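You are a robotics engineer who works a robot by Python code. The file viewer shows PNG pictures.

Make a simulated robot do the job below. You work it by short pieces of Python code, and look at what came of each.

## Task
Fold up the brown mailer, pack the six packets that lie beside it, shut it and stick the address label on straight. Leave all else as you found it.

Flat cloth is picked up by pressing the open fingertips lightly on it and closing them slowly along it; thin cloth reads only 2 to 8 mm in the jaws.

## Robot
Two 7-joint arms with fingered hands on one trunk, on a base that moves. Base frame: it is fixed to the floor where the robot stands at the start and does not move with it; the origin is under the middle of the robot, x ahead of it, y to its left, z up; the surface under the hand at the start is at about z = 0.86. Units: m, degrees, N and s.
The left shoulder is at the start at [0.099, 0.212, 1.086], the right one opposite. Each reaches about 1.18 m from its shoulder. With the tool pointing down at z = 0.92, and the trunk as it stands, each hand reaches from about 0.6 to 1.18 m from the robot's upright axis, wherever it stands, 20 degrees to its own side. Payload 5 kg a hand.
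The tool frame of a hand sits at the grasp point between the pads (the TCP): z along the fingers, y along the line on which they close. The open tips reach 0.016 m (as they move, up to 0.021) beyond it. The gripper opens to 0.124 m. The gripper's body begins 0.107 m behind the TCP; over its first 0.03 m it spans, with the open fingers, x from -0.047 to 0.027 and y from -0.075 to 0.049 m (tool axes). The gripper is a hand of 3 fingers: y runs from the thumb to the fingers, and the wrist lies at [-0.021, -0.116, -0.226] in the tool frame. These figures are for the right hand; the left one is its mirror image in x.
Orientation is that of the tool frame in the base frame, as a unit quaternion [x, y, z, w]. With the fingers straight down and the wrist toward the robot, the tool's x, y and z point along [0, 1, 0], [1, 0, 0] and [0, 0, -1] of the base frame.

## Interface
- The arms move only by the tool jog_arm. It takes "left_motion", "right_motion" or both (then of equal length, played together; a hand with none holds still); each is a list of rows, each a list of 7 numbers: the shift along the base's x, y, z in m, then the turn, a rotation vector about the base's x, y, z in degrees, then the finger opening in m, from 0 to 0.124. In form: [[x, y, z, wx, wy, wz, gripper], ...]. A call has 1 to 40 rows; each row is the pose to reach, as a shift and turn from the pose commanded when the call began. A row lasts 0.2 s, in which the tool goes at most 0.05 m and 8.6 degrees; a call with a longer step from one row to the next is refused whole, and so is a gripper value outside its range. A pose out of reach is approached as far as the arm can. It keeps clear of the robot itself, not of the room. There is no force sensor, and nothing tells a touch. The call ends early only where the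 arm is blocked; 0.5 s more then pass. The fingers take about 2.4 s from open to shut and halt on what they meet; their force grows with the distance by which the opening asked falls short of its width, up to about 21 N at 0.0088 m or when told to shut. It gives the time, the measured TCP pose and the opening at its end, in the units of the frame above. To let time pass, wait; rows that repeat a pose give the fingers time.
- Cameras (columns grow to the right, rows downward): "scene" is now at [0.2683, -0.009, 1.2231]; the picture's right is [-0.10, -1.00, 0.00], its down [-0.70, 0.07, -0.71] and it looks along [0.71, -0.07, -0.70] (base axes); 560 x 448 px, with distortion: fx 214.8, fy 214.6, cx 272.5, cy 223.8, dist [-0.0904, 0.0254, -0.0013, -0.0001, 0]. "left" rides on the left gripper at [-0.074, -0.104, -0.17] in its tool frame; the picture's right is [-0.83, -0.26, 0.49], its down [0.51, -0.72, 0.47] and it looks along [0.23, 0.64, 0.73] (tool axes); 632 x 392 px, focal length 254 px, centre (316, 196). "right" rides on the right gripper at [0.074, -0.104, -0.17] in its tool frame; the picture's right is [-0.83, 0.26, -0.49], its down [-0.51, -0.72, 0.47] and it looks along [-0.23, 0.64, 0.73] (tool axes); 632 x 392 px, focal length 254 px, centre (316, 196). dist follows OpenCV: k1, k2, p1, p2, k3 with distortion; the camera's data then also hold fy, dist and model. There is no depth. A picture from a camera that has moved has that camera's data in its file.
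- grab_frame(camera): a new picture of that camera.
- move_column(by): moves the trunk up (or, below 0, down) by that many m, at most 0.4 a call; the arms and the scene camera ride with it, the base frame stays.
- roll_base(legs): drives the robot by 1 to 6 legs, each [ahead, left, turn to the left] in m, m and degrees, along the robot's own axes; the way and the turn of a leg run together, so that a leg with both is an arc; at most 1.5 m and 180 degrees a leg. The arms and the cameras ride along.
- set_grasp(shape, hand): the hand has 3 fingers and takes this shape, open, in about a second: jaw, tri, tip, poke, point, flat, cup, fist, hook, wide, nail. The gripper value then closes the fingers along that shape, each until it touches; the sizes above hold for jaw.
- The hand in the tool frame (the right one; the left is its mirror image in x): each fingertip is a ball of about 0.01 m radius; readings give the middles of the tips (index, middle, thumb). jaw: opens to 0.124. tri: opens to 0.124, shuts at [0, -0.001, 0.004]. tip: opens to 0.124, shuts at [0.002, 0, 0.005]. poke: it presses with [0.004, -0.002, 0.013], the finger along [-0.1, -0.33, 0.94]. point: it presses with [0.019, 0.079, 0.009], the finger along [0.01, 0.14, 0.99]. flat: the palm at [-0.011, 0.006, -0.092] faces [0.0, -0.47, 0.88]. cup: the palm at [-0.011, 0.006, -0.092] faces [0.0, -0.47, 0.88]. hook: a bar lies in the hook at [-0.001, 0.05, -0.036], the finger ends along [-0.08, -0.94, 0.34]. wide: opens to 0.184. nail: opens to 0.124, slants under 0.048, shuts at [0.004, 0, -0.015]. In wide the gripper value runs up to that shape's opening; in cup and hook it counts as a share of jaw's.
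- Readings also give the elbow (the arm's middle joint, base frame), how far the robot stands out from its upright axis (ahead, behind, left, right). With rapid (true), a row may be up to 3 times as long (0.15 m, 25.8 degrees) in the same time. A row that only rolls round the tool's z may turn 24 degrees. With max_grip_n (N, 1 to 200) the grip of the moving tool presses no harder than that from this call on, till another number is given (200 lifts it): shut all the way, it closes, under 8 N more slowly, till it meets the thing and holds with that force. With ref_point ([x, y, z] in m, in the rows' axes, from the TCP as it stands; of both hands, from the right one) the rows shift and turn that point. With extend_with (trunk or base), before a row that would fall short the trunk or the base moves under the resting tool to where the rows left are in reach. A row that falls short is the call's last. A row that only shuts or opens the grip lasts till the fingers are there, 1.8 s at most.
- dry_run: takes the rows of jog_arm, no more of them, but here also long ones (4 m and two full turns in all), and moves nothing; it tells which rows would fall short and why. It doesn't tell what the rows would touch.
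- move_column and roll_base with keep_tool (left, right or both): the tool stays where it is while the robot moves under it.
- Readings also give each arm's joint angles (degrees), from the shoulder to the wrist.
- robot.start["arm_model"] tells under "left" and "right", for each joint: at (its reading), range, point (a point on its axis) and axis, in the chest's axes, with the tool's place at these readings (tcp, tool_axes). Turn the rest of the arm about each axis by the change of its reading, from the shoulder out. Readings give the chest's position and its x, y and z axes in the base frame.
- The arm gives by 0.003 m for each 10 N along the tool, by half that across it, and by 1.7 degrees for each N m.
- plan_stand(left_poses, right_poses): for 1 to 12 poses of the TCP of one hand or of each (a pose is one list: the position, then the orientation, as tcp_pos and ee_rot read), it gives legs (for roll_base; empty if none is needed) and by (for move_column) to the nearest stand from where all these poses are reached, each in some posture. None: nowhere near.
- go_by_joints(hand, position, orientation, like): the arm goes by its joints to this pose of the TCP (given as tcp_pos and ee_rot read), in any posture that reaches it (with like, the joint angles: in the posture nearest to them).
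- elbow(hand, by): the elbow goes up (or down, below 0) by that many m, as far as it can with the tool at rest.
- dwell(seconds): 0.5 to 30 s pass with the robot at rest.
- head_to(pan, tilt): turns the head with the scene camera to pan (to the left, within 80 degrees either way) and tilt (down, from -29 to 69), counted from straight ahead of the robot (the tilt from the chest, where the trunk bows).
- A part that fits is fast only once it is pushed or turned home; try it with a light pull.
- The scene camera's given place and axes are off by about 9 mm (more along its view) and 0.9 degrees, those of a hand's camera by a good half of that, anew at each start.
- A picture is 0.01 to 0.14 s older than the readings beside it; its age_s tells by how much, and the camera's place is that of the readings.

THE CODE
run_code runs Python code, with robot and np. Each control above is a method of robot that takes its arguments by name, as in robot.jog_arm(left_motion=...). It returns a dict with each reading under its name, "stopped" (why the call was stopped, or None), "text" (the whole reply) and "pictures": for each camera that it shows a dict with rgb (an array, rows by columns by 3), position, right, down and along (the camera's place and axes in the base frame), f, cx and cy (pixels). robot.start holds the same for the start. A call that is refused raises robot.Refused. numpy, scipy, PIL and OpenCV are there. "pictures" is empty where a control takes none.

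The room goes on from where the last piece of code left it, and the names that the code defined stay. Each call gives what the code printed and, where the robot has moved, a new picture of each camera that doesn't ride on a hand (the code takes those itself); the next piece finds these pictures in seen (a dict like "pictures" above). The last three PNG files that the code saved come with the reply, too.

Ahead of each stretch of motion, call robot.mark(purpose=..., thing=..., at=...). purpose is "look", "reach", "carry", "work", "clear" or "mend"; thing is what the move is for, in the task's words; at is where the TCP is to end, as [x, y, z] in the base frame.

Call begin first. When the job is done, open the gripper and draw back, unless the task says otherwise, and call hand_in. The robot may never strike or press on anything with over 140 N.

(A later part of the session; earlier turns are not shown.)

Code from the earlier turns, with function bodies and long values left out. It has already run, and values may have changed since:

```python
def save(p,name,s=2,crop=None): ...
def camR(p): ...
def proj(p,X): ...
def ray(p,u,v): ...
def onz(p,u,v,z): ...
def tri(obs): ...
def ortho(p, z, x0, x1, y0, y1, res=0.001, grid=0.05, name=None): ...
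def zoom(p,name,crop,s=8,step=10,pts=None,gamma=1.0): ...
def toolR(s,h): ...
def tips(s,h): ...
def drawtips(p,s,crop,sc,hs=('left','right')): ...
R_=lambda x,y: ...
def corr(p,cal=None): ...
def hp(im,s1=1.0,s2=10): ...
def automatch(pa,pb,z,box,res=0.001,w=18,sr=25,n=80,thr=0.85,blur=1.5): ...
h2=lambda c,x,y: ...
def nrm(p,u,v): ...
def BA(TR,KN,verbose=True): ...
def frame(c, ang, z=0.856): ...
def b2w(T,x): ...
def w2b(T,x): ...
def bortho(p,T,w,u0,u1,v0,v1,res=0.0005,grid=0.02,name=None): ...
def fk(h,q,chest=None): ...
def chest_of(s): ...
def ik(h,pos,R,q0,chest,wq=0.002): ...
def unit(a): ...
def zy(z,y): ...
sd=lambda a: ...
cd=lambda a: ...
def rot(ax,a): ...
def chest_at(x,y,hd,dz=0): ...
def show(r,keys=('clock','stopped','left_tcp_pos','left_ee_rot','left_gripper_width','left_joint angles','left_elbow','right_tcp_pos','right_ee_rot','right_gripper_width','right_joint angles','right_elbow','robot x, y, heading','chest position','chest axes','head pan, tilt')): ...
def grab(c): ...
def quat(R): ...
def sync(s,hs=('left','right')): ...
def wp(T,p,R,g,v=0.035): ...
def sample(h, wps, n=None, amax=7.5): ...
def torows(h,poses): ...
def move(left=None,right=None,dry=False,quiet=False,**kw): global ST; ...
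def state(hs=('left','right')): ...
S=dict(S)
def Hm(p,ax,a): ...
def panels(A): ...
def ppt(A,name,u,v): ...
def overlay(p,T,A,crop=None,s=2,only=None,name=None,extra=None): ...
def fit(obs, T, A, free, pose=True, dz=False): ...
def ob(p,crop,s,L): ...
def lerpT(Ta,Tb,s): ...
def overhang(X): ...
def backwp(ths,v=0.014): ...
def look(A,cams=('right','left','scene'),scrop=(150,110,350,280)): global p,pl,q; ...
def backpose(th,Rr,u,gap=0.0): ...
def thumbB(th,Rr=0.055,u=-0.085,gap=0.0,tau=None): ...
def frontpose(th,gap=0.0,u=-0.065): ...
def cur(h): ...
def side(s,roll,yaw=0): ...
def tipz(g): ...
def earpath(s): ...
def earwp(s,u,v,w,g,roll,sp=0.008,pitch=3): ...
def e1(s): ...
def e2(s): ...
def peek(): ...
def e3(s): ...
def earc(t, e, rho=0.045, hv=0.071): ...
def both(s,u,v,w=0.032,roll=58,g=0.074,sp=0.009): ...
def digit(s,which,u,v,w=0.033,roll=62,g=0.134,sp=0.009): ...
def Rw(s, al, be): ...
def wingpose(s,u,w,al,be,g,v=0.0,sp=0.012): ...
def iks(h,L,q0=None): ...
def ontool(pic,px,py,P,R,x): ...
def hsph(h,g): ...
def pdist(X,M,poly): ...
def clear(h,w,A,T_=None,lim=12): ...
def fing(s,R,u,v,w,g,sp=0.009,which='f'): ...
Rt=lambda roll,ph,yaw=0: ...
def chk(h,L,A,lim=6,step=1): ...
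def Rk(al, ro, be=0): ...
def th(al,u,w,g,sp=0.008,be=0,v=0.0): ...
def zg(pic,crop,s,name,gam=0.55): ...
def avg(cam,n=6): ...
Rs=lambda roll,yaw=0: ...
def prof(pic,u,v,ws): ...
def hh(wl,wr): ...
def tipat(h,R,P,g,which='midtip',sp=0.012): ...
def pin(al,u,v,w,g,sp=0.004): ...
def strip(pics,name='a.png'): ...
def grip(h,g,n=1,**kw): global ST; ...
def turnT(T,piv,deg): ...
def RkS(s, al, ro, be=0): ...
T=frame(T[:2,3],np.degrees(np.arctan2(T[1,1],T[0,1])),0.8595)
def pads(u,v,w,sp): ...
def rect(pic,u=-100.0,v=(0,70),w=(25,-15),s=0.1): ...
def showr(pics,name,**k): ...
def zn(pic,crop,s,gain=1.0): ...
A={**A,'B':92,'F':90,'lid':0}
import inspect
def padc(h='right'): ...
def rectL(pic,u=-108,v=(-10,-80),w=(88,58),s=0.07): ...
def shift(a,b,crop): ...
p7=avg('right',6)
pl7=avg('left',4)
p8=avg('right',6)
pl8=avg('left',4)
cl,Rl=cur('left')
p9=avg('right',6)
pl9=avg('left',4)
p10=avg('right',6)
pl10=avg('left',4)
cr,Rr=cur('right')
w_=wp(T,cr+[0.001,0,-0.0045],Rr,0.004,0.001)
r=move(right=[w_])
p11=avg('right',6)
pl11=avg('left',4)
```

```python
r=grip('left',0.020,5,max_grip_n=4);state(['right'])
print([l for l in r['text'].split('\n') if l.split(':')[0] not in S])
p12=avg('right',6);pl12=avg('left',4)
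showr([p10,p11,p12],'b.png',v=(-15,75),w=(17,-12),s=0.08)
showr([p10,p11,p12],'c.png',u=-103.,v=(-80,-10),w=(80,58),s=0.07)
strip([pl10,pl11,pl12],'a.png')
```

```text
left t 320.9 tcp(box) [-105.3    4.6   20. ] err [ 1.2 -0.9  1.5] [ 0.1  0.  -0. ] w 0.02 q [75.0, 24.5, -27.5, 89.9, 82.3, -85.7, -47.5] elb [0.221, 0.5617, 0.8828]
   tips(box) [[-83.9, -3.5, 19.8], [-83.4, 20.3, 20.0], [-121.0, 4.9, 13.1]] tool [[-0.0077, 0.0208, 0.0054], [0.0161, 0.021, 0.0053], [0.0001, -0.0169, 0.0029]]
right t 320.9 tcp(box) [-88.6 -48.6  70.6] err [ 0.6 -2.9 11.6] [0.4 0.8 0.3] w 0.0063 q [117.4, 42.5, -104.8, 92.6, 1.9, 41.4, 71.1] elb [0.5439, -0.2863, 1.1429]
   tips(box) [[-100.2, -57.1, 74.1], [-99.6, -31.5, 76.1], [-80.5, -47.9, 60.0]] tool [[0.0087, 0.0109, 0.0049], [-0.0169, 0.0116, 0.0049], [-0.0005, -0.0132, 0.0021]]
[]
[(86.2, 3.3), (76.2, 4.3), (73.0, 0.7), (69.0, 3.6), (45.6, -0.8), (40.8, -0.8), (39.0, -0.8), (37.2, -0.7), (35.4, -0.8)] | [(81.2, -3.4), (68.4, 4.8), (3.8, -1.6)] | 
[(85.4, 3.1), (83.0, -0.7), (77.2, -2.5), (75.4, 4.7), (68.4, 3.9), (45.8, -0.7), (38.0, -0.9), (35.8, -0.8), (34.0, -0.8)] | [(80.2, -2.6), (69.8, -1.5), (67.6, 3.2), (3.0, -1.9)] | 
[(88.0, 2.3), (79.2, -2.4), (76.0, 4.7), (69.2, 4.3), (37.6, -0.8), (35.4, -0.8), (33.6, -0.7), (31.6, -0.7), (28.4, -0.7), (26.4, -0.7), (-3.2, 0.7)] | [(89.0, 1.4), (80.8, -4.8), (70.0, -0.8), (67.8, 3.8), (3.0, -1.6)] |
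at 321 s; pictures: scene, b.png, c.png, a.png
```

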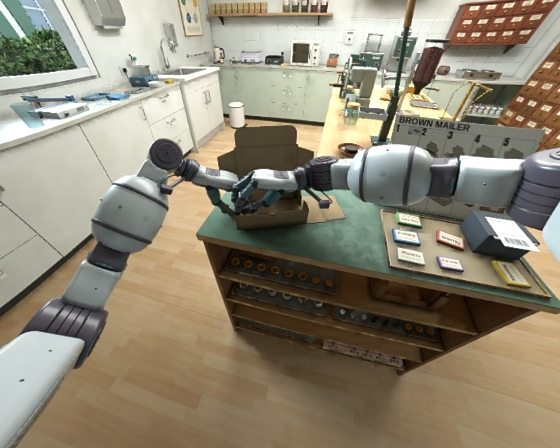

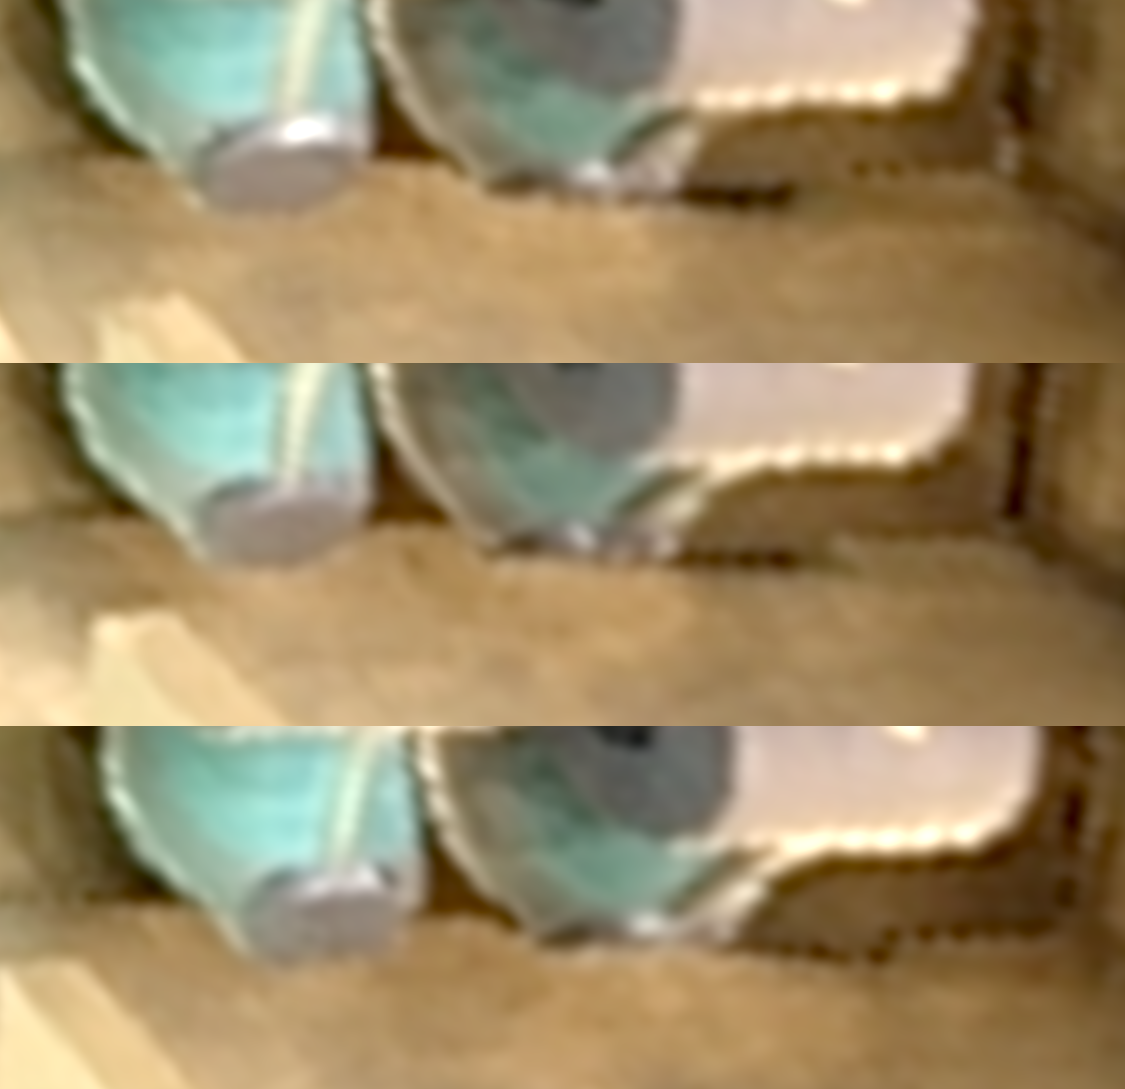

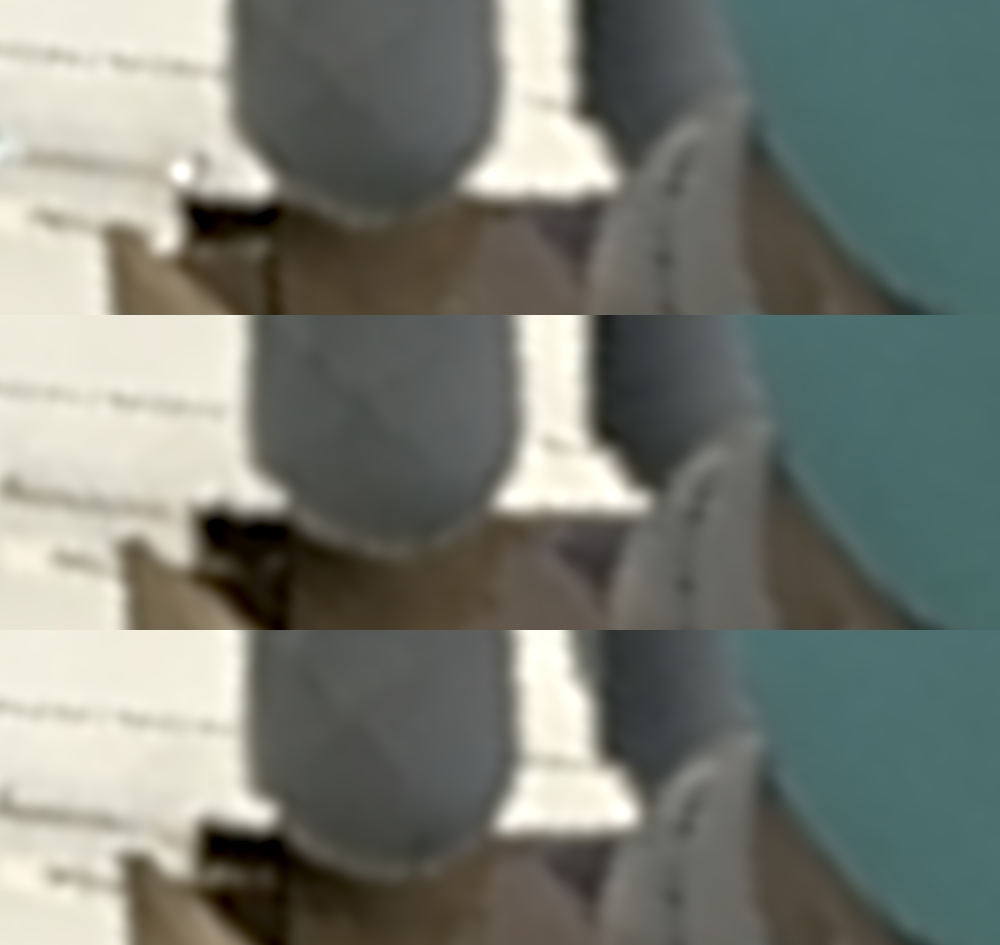

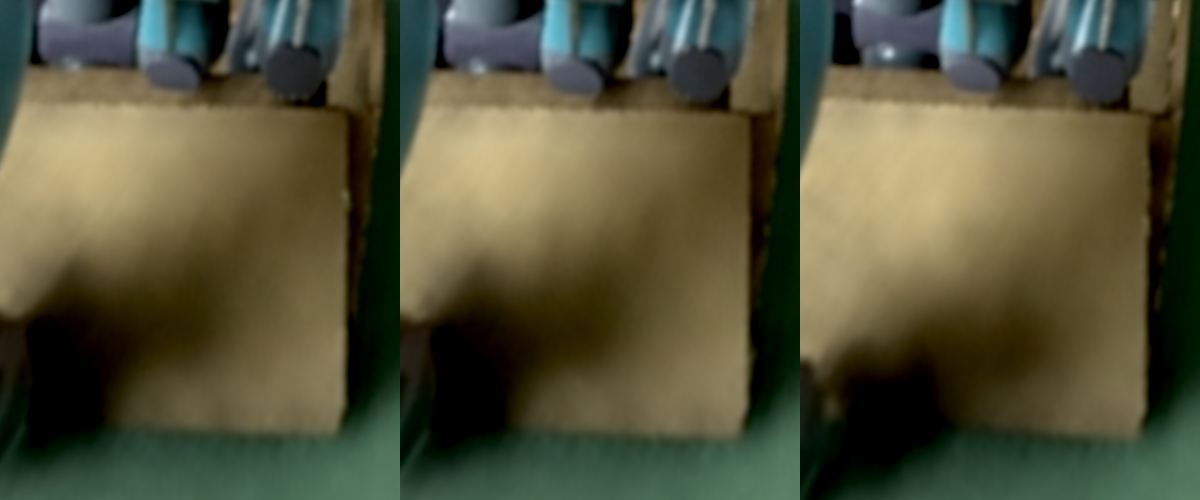

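```python
cl,Rl=cur('left');print(cl*1000)
r=move(left=[wp(T,[-0.1055,0.0055,0.029],Rl,0.036,0.003)],max_grip_n=200)
r=grip('left',0.036,1)
p13=avg('right',6);pl13=avg('left',4);state(['right'])
showr([p11,p12,p13],'b.png',v=(-15,85),w=(17,-16),s=0.09)
strip([pl11,pl12,pl13],'a.png')
```

```text
[-106.5    5.5   18.5]
left t 322.3 tcp(box) [-106.6    3.4   30.1] err [-1.1 -2.1  1.1] [0.1 0.1 0.1] w 0.0344 q [75.8, 24.4, -27.5, 90.2, 82.4, -86.1, -46.7] elb [0.2267, 0.5627, 0.8909]
   tips(box) [[-77.9, -6.1, 32.5], [-78.7, 19.5, 32.4], [-134.7, 4.5, 18.3]] tool [[-0.009, 0.0286, 0.0046], [0.0166, 0.0274, 0.0044], [0.0007, -0.0301, 0.0047]]
left t 323.8 tcp(box) [-105.     5.3   29.2] err [ 0.5 -0.2  0.2] [0.1 0.1 0.1] w 0.0344 q [75.8, 24.4, -27.5, 89.9, 82.4, -86.1, -47.0] elb [0.2267, 0.5627, 0.8909]
   tips(box) [[-76.4, -3.5, 31.1], [-77.1, 21.5, 31.5], [-133.1, 6.5, 17.4]] tool [[-0.0083, 0.0283, 0.005], [0.0166, 0.0274, 0.0044], [0.0007, -0.0301, 0.0047]]
right t 323.8 tcp(box) [-88.3 -45.1  72.1] err [ 0.9  0.7 13.1] [0.6 0.7 0.1] w 0.0061 q [117.4, 42.5, -104.7, 92.5, 1.9, 41.3, 71.0] elb [0.5439, -0.2863, 1.1429]
   tips(box) [[-100.6, -53.8, 76.7], [-100.1, -30.3, 77.5], [-80.2, -44.3, 61.5]] tool [[0.009, 0.0122, 0.0045], [-0.0145, 0.0121, 0.0054], [-0.0005, -0.0132, 0.0021]]
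[(85.4, 3.1), (83.0, -0.7), (77.2, -2.5), (75.4, 4.7), (68.4, 3.9), (45.8, -0.7), (38.0, -0.9), (35.8, -0.8), (34.0, -0.8)] | [(80.2, -2.6), (69.8, -1.5), (67.6, 3.2), (3.0, -1.9)] | 
[(88.0, 2.3), (79.2, -2.4), (76.0, 4.7), (69.2, 4.3), (37.6, -0.8), (35.4, -0.8), (33.6, -0.7), (31.6, -0.7), (28.4, -0.7), (26.4, -0.7), (-3.2, 0.7)] | [(89.0, 1.4), (80.8, -4.8), (70.0, -0.8), (67.8, 3.8), (3.0, -1.6)] | 
[(89.6, -2.7), (81.2, -1.1), (75.8, 5.7), (68.6, 4.5), (4.6, -0.9)] | [(87.6, 0.7), (82.6, -0.8), (80.0, -4.2), (66.8, 4.2), (1.0, -1.6)] |
at 324 s; pictures: scene, b.png, a.png
```

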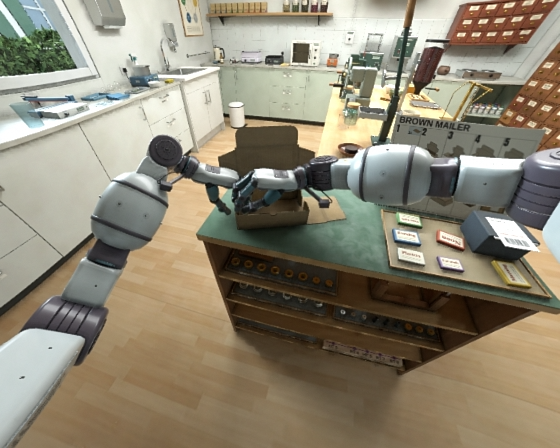

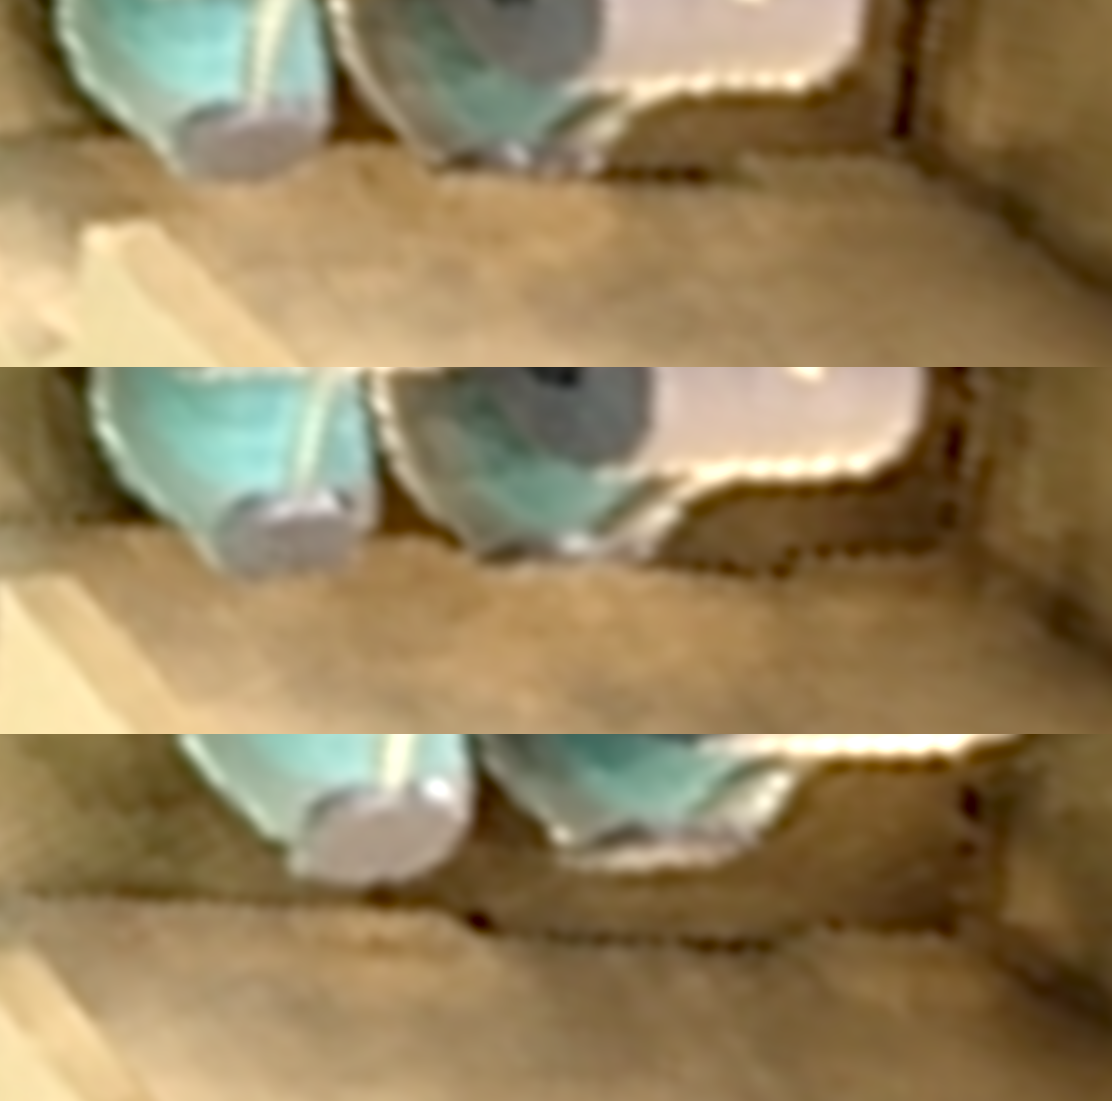

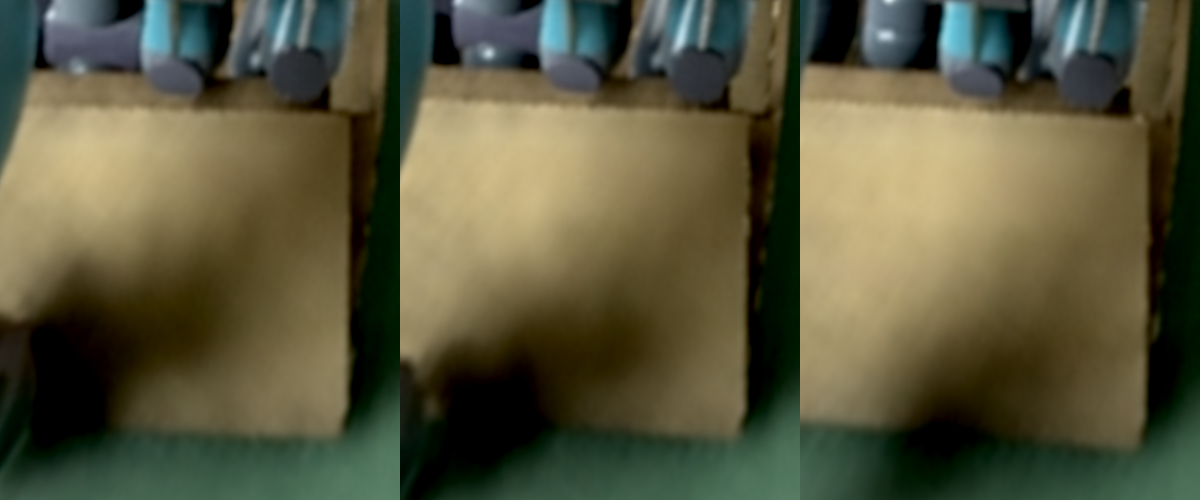

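```python
cr,Rr=cur('right')
r=move(right=[wp(T,cr+[0,0,0.010],Rr,0.004,0.002)]);state(['left'])
p14=avg('right',6);pl14=avg('left',4)
showr([p12,p13,p14],'b.png',v=(-15,85),w=(17,-16),s=0.09)
strip([pl12,pl13,pl14],'a.png')
```

```text
right t 325.2 tcp(box) [-89.9 -46.9  73.8] err [-0.7 -1.1  4.8] [0.  0.2 0.1] w 0.0053 q [118.1, 42.5, -105.2, 92.9, 1.6, 41.0, 72.1] elb [0.5453, -0.2854, 1.151]
   tips(box) [[-102.6, -55.9, 77.3], [-96.5, -31.2, 78.4], [-81.6, -46.2, 63.3]] tool [[0.0094, 0.0117, 0.0055], [-0.0156, 0.008, 0.0023], [-0.0005, -0.0132, 0.0021]]
left t 325.2 tcp(box) [-105.9    7.    28.4] err [-0.4  1.5 -0.6] [0.1 0.1 0.1] w 0.0344 q [75.8, 24.4, -27.5, 89.9, 82.4, -86.0, -47.0] elb [0.2267, 0.5627, 0.8909]
   tips(box) [[-77.3, -1.8, 30.3], [-78.0, 23.2, 30.7], [-133.9, 8.2, 16.6]] tool [[-0.0083, 0.0283, 0.005], [0.0166, 0.0274, 0.0044], [0.0007, -0.0301, 0.0047]]
[(88.0, 2.3), (79.2, -2.4), (76.0, 4.7), (69.2, 4.3), (37.6, -0.8), (35.4, -0.8), (33.6, -0.7), (31.6, -0.7), (28.4, -0.7), (26.4, -0.7), (-3.2, 0.7)] | [(89.0, 1.4), (80.8, -4.8), (70.0, -0.8), (67.8, 3.8), (3.0, -1.6)] | 
[(89.6, -2.7), (81.2, -1.1), (75.8, 5.7), (68.6, 4.5), (4.6, -0.9)] | [(87.6, 0.7), (82.6, -0.8), (80.0, -4.2), (66.8, 4.2), (1.0, -1.6)] | 
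[(81.8, -1.1), (77.4, 6.1), (70.2, 4.2), (6.8, -1.2)] | [(85.2, -0.8), (81.4, -4.1), (68.6, 4.8), (3.6, -1.4)] |
at 325 s; pictures: scene, b.png, a.png
```

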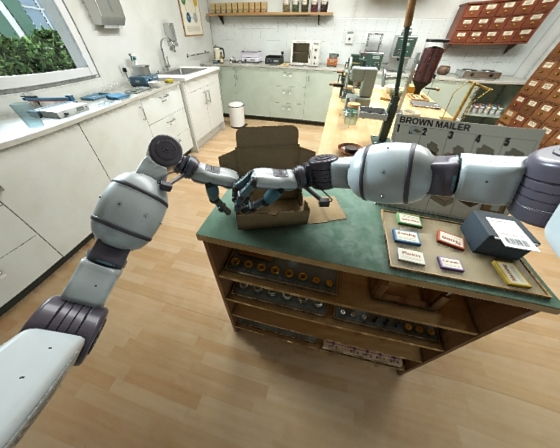

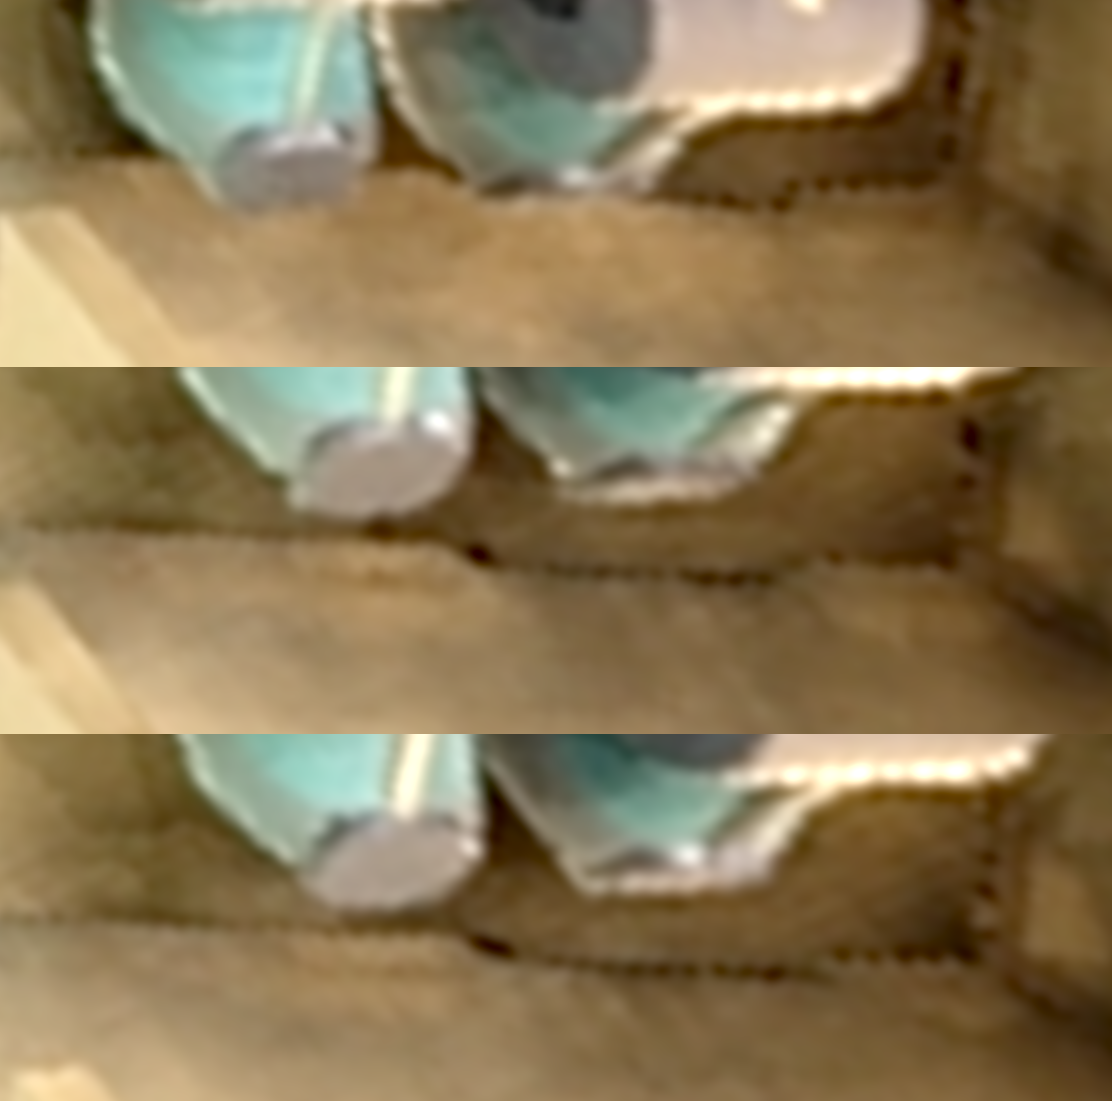

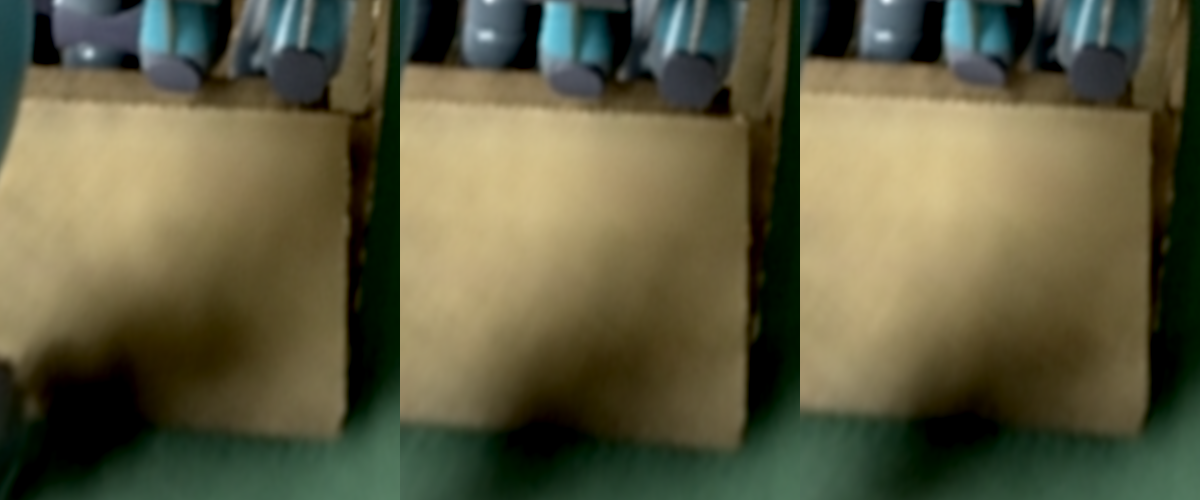

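```python
cr,Rr=cur('right')
robot.mark(purpose='clear',thing='left side wall of the mailer',at=[float(x) for x in b2w(T,cr+[0.002,0,0.016])])
r=move(right=[wp(T,cr+[0,0,0.006],Rr,0.004,0.002),wp(T,cr+[0.002,0,0.016],Rr,0.004,0.005)]);state(['left'])
p15=avg('right',6);pl15=avg('left',4)
showr([p13,p14,p15],'b.png',v=(-15,85),w=(17,-16),s=0.09)
strip([pl13,pl14,pl15],'a.png')
q=grab('scene');overlay(q,T,A,(150,110,380,280),5,name='c.png')
```

```text
right t 326.9 tcp(box) [-85.4 -46.4  85.1] err [ 1.8 -0.7  0.1] [-0.3 -0.2  0.2] w 0.0065 q [119.5, 42.9, -105.6, 93.4, 1.2, 40.9, 73.6] elb [0.5409, -0.2905, 1.1643]
   tips(box) [[-97.7, -54.8, 89.5], [-95.8, -29.8, 90.3], [-77.1, -45.8, 74.6]] tool [[0.0087, 0.012, 0.0046], [-0.0164, 0.0112, 0.0043], [-0.0005, -0.0132, 0.0021]]
left t 326.9 tcp(box) [-106.3    7.6   28.4] err [-0.8  2.1 -0.6] [0.1 0.1 0.1] w 0.0344 q [75.8, 24.4, -27.5, 89.9, 82.4, -86.0, -47.0] elb [0.2267, 0.5627, 0.8909]
   tips(box) [[-77.8, -1.1, 30.3], [-78.4, 23.8, 30.7], [-134.4, 8.8, 16.6]] tool [[-0.0083, 0.0283, 0.005], [0.0166, 0.0274, 0.0044], [0.0007, -0.0301, 0.0047]]
[(89.6, -2.7), (81.2, -1.1), (75.8, 5.7), (68.6, 4.5), (4.6, -0.9)] | [(87.6, 0.7), (82.6, -0.8), (80.0, -4.2), (66.8, 4.2), (1.0, -1.6)] | 
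[(81.8, -1.1), (77.4, 6.1), (70.2, 4.2), (6.8, -1.2)] | [(85.2, -0.8), (81.4, -4.1), (68.6, 4.8), (3.6, -1.4)] | 
[(88.4, -0.9), (79.2, 7.0), (72.0, 3.2), (9.4, -1.4)] | [(83.8, 2.5), (77.2, -1.2), (75.2, 0.7), (70.4, 2.1), (6.4, -1.5), (3.4, 0.7)] |
at 327 s; pictures: scene, b.png, a.png, c.png
```

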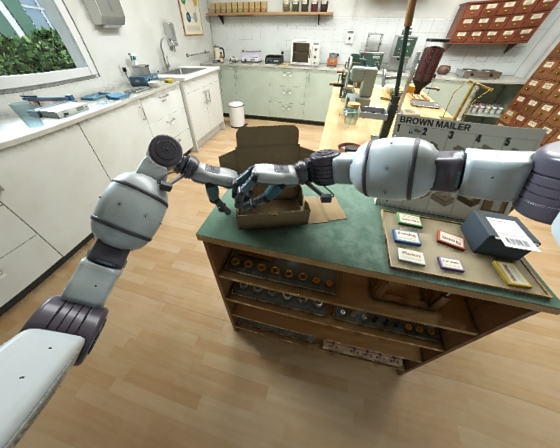

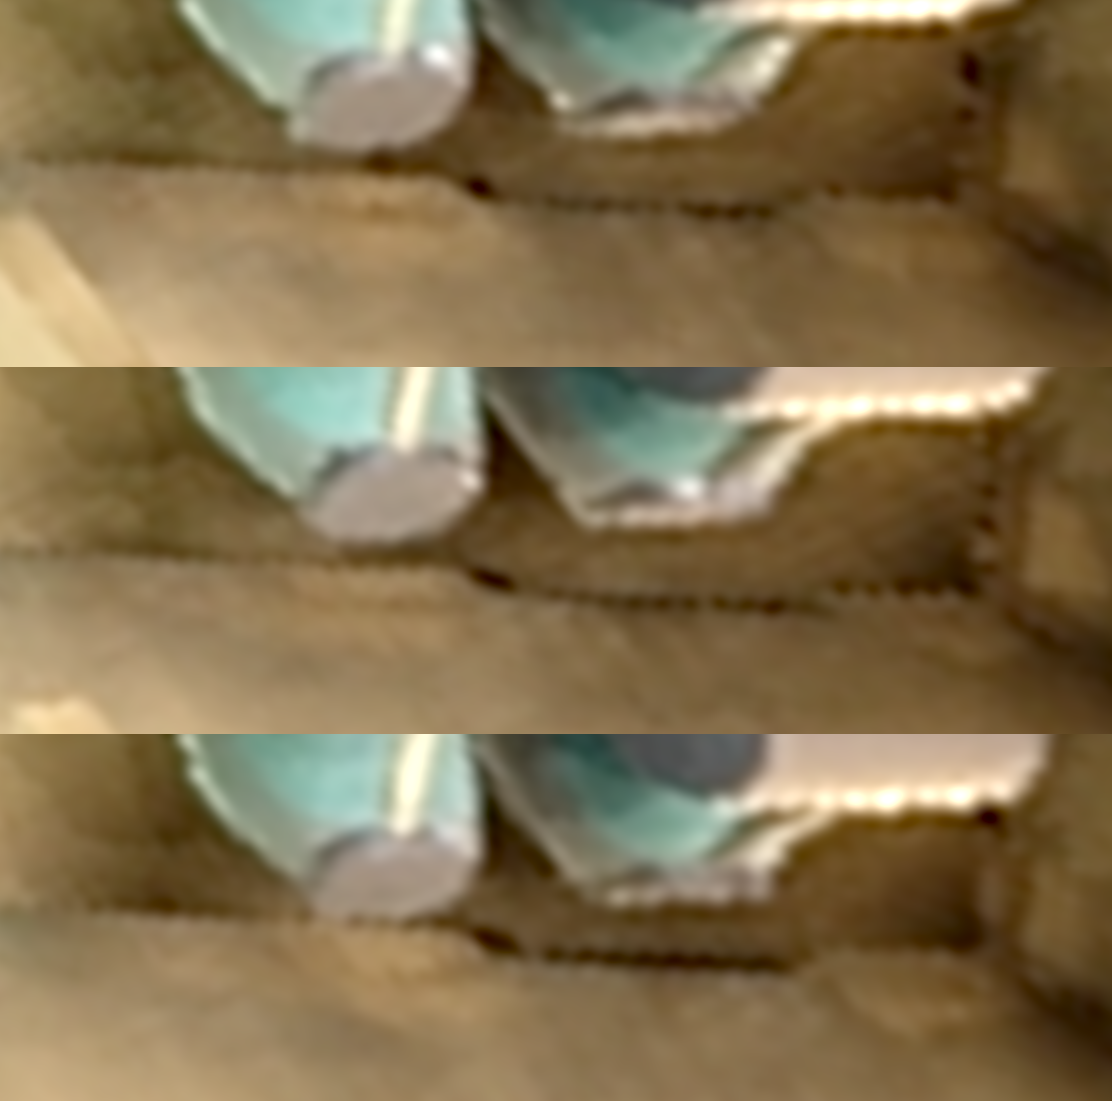

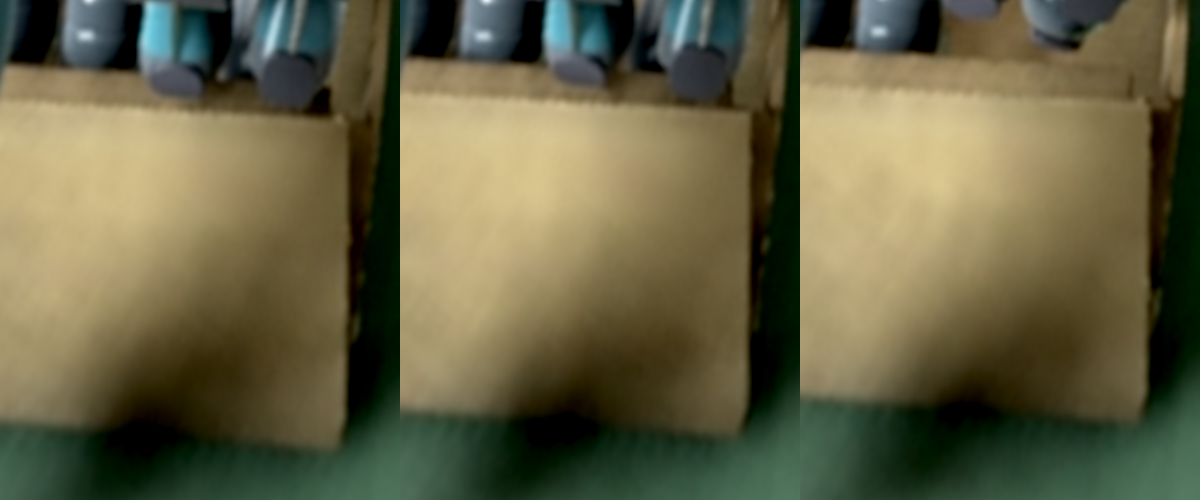

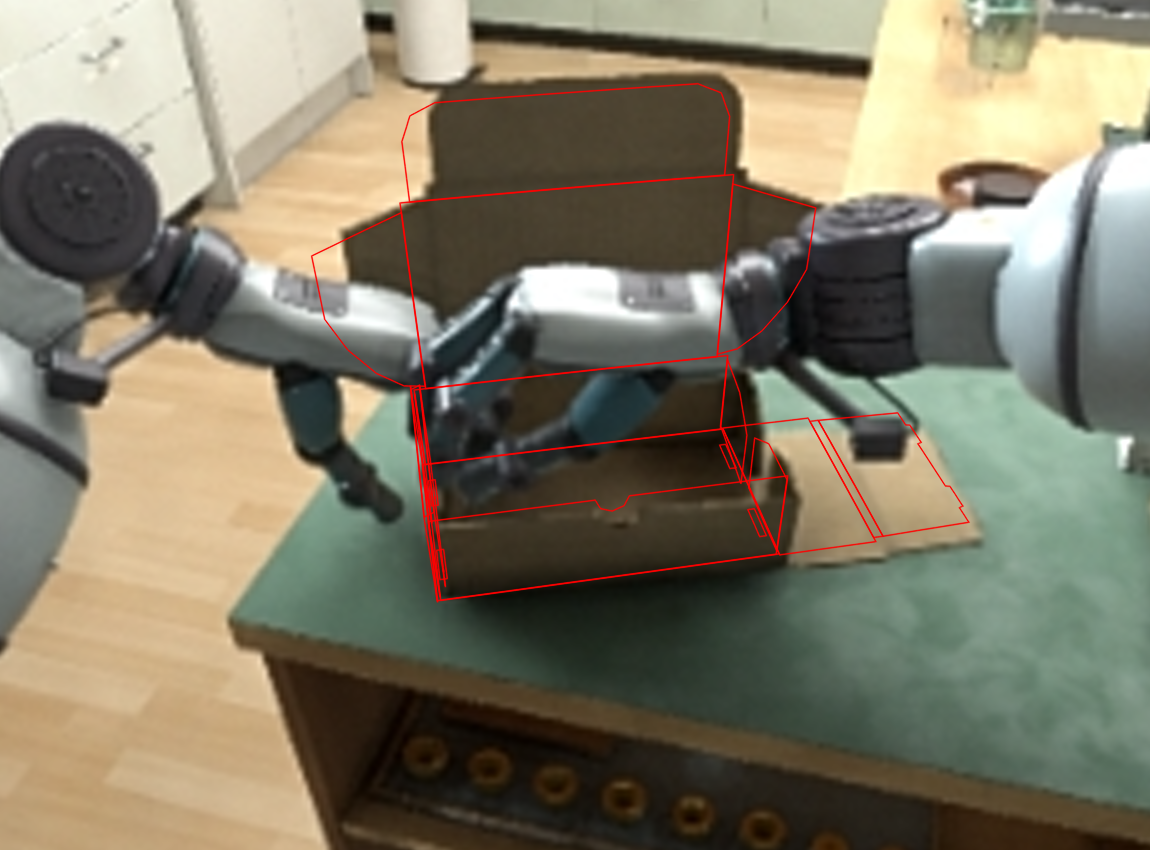

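```python
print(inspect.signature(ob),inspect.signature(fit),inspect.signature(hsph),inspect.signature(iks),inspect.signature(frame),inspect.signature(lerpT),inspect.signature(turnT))
nm,C,rr=hsph('right',0.05)
for n_,c_,r_ in zip(nm,C,rr): print(n_,(c_*1000).round().tolist(),round(r_*1000),end='; ')
qa=avg('scene',6);zg(qa,(205,115,355,235),8,'a.png',0.7)
p=grab('right');overlay(p,T,A,name='b.png')
```

```text
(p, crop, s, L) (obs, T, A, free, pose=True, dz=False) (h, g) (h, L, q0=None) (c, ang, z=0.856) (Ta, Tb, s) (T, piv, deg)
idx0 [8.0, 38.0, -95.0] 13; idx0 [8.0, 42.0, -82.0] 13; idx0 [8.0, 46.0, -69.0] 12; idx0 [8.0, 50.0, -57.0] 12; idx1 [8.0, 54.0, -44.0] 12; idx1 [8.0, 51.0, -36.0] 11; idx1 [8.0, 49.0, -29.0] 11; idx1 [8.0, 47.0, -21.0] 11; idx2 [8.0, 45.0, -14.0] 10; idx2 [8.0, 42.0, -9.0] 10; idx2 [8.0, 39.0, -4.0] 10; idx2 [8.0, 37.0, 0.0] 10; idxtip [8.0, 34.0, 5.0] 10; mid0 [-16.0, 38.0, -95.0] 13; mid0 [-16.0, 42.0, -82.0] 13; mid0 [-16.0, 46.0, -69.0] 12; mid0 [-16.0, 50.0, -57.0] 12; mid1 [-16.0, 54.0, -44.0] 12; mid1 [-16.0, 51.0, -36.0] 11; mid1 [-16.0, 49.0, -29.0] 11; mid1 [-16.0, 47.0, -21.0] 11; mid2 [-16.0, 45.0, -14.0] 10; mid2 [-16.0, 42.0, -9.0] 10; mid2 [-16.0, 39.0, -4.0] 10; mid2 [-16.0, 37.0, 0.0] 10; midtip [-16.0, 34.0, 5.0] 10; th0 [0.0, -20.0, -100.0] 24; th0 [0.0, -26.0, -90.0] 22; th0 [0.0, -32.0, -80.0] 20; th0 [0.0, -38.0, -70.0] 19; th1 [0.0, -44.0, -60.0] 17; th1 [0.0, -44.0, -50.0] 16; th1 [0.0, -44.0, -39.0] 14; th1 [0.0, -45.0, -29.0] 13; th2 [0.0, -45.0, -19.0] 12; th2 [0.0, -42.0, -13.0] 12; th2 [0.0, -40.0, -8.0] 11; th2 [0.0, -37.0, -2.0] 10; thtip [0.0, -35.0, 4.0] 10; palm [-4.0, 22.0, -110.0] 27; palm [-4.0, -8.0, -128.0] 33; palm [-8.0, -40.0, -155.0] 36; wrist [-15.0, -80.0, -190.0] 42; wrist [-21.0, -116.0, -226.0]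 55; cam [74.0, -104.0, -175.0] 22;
at 327 s; pictures: a.png, b.png
```

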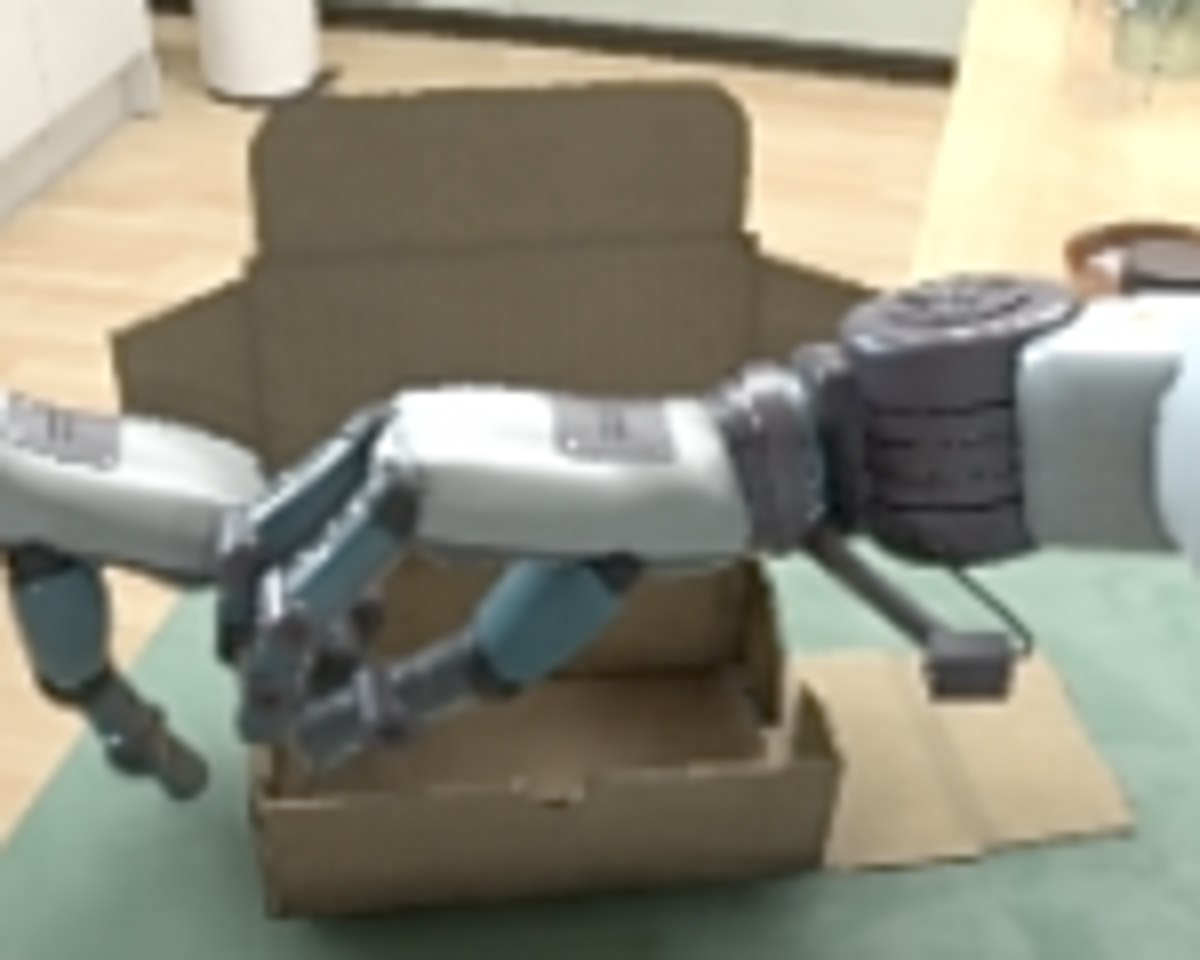

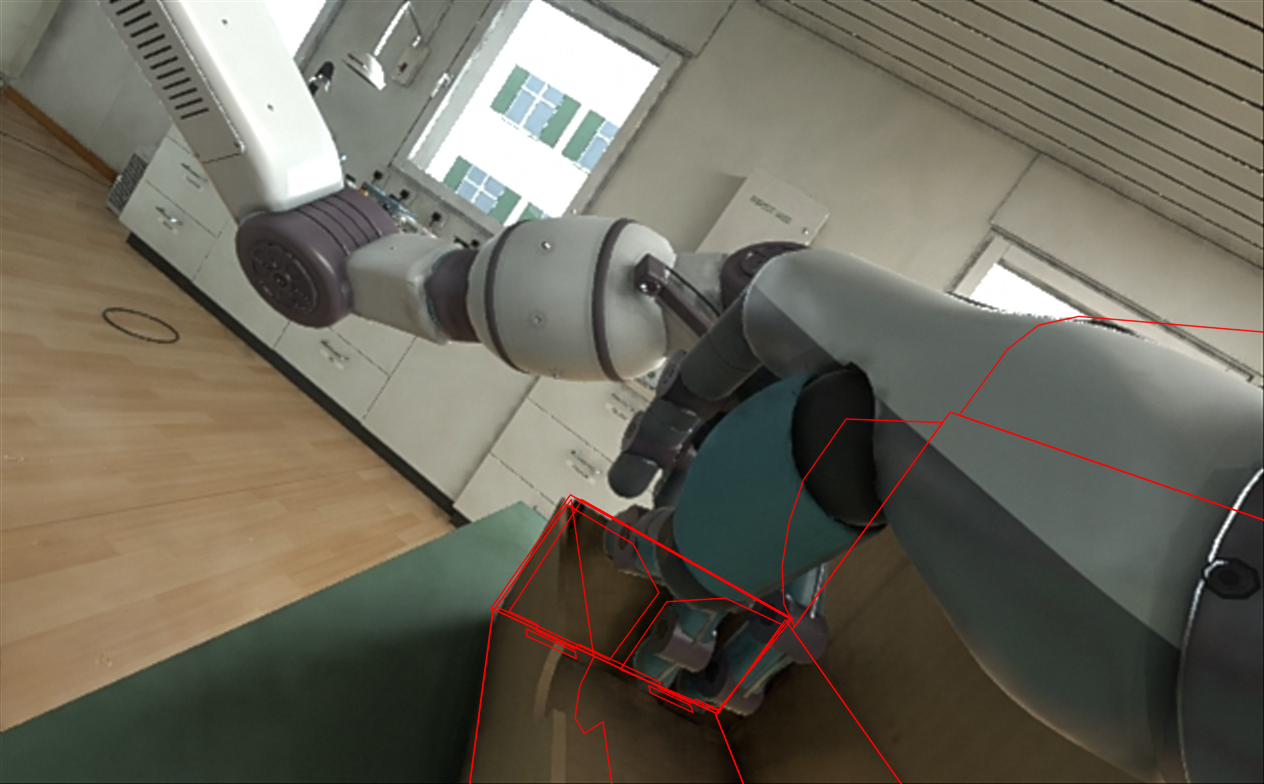

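```python
q=grab('scene')
obs=ob(q,(205,115,355,235),8,[(266,917,'base',-108,-67),(826,868,'base',108,-67),(1134,830,'iR',241,-62),(1040,650,'iR',241,62),(975,858,'oR',173,-68),(262,800,'F',-106,-131),(838,760,'F',106,-131),
  (245,262,'lid',-98.5,262),(756,235,'lid',98.5,262),(110,335,'dL',-153,237),(758,560,'B',106,131)])
A['oR']=0
res=fit(obs,T,A,['F','B','lid']);print(res)
```

```text
pose [702.  239.   19.1 859.5] {'F': 82.8, 'B': 103.2, 'lid': -32.8} res [0.1, -0.7, -0.5, -0.1, 0.7, 0.4, 0.2, -0.2, 1.0, -0.2, -1.2, 0.2, 0.5, -0.3, -0.5, -0.5, -0.3, -0.2, -0.9, 0.2, 1.3, 0.3]
(array([[ 0.32671313,  0.94512355,  0.        ,  0.70200865],
       [-0.94512355,  0.32671313,  0.        ,  0.23897612],
       [ 0.        ,  0.        ,  1.        ,  0.85949995],
       [ 0.        ,  0.        ,  0.        ,  1.        ]]), {'B': np.float64(103.23179356371776), 'lid': np.float64(-32.82598054666837), 'dR': np.float64(2.316171944024027), 'eBR': np.float64(92.58758061055833), 'eBL': 90, 'F': np.float64(82.77085048116668), 'eFR': np.float64(89.7972380455388), 'dL': 5, 'eFL': 90, 'oL': 90, 'oR': 0, 'sL': 66, 'iL': 114})
at 327 s; pictures: none, as the robot has not moved
```

```python
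obs=ob(q,(205,115,355,235),8,[(266,917,'base',-108,-67),(826,868,'base',108,-67),(1134,830,'iR',241,-62),(1040,650,'iR',241,62),(975,858,'oR',173,-68),(262,800,'F',-106,-131),(838,760,'F',106,-131),
  (245,262,'lid',-98.5,262),(756,235,'lid',98.5,262),(110,335,'dL',-153,237)])
A['sL']=90;A['iL']=90
T,A=fit(obs,T,A,['F','B'])
overlay(q,T,A,(150,110,380,280),5,name='c.png');overlay(p,T,A,(200,200,480,392),4,name='b.png');pl=grab('left');overlay(pl,T,A,name='a.png')
```

```text
pose [701.6 238.8  19.2 859.5] {'F': 83.1, 'B': 86.9} res [0.1, -0.5, -0.4, -0.0, 0.8, 0.4, 0.2, -0.2, 1.0, -0.2, -1.1, 0.2, 0.6, -0.4, -1.0, -0.6, 1.2, -0.4, -1.6, 0.2]
at 327 s; pictures: c.png, b.png, a.png
```

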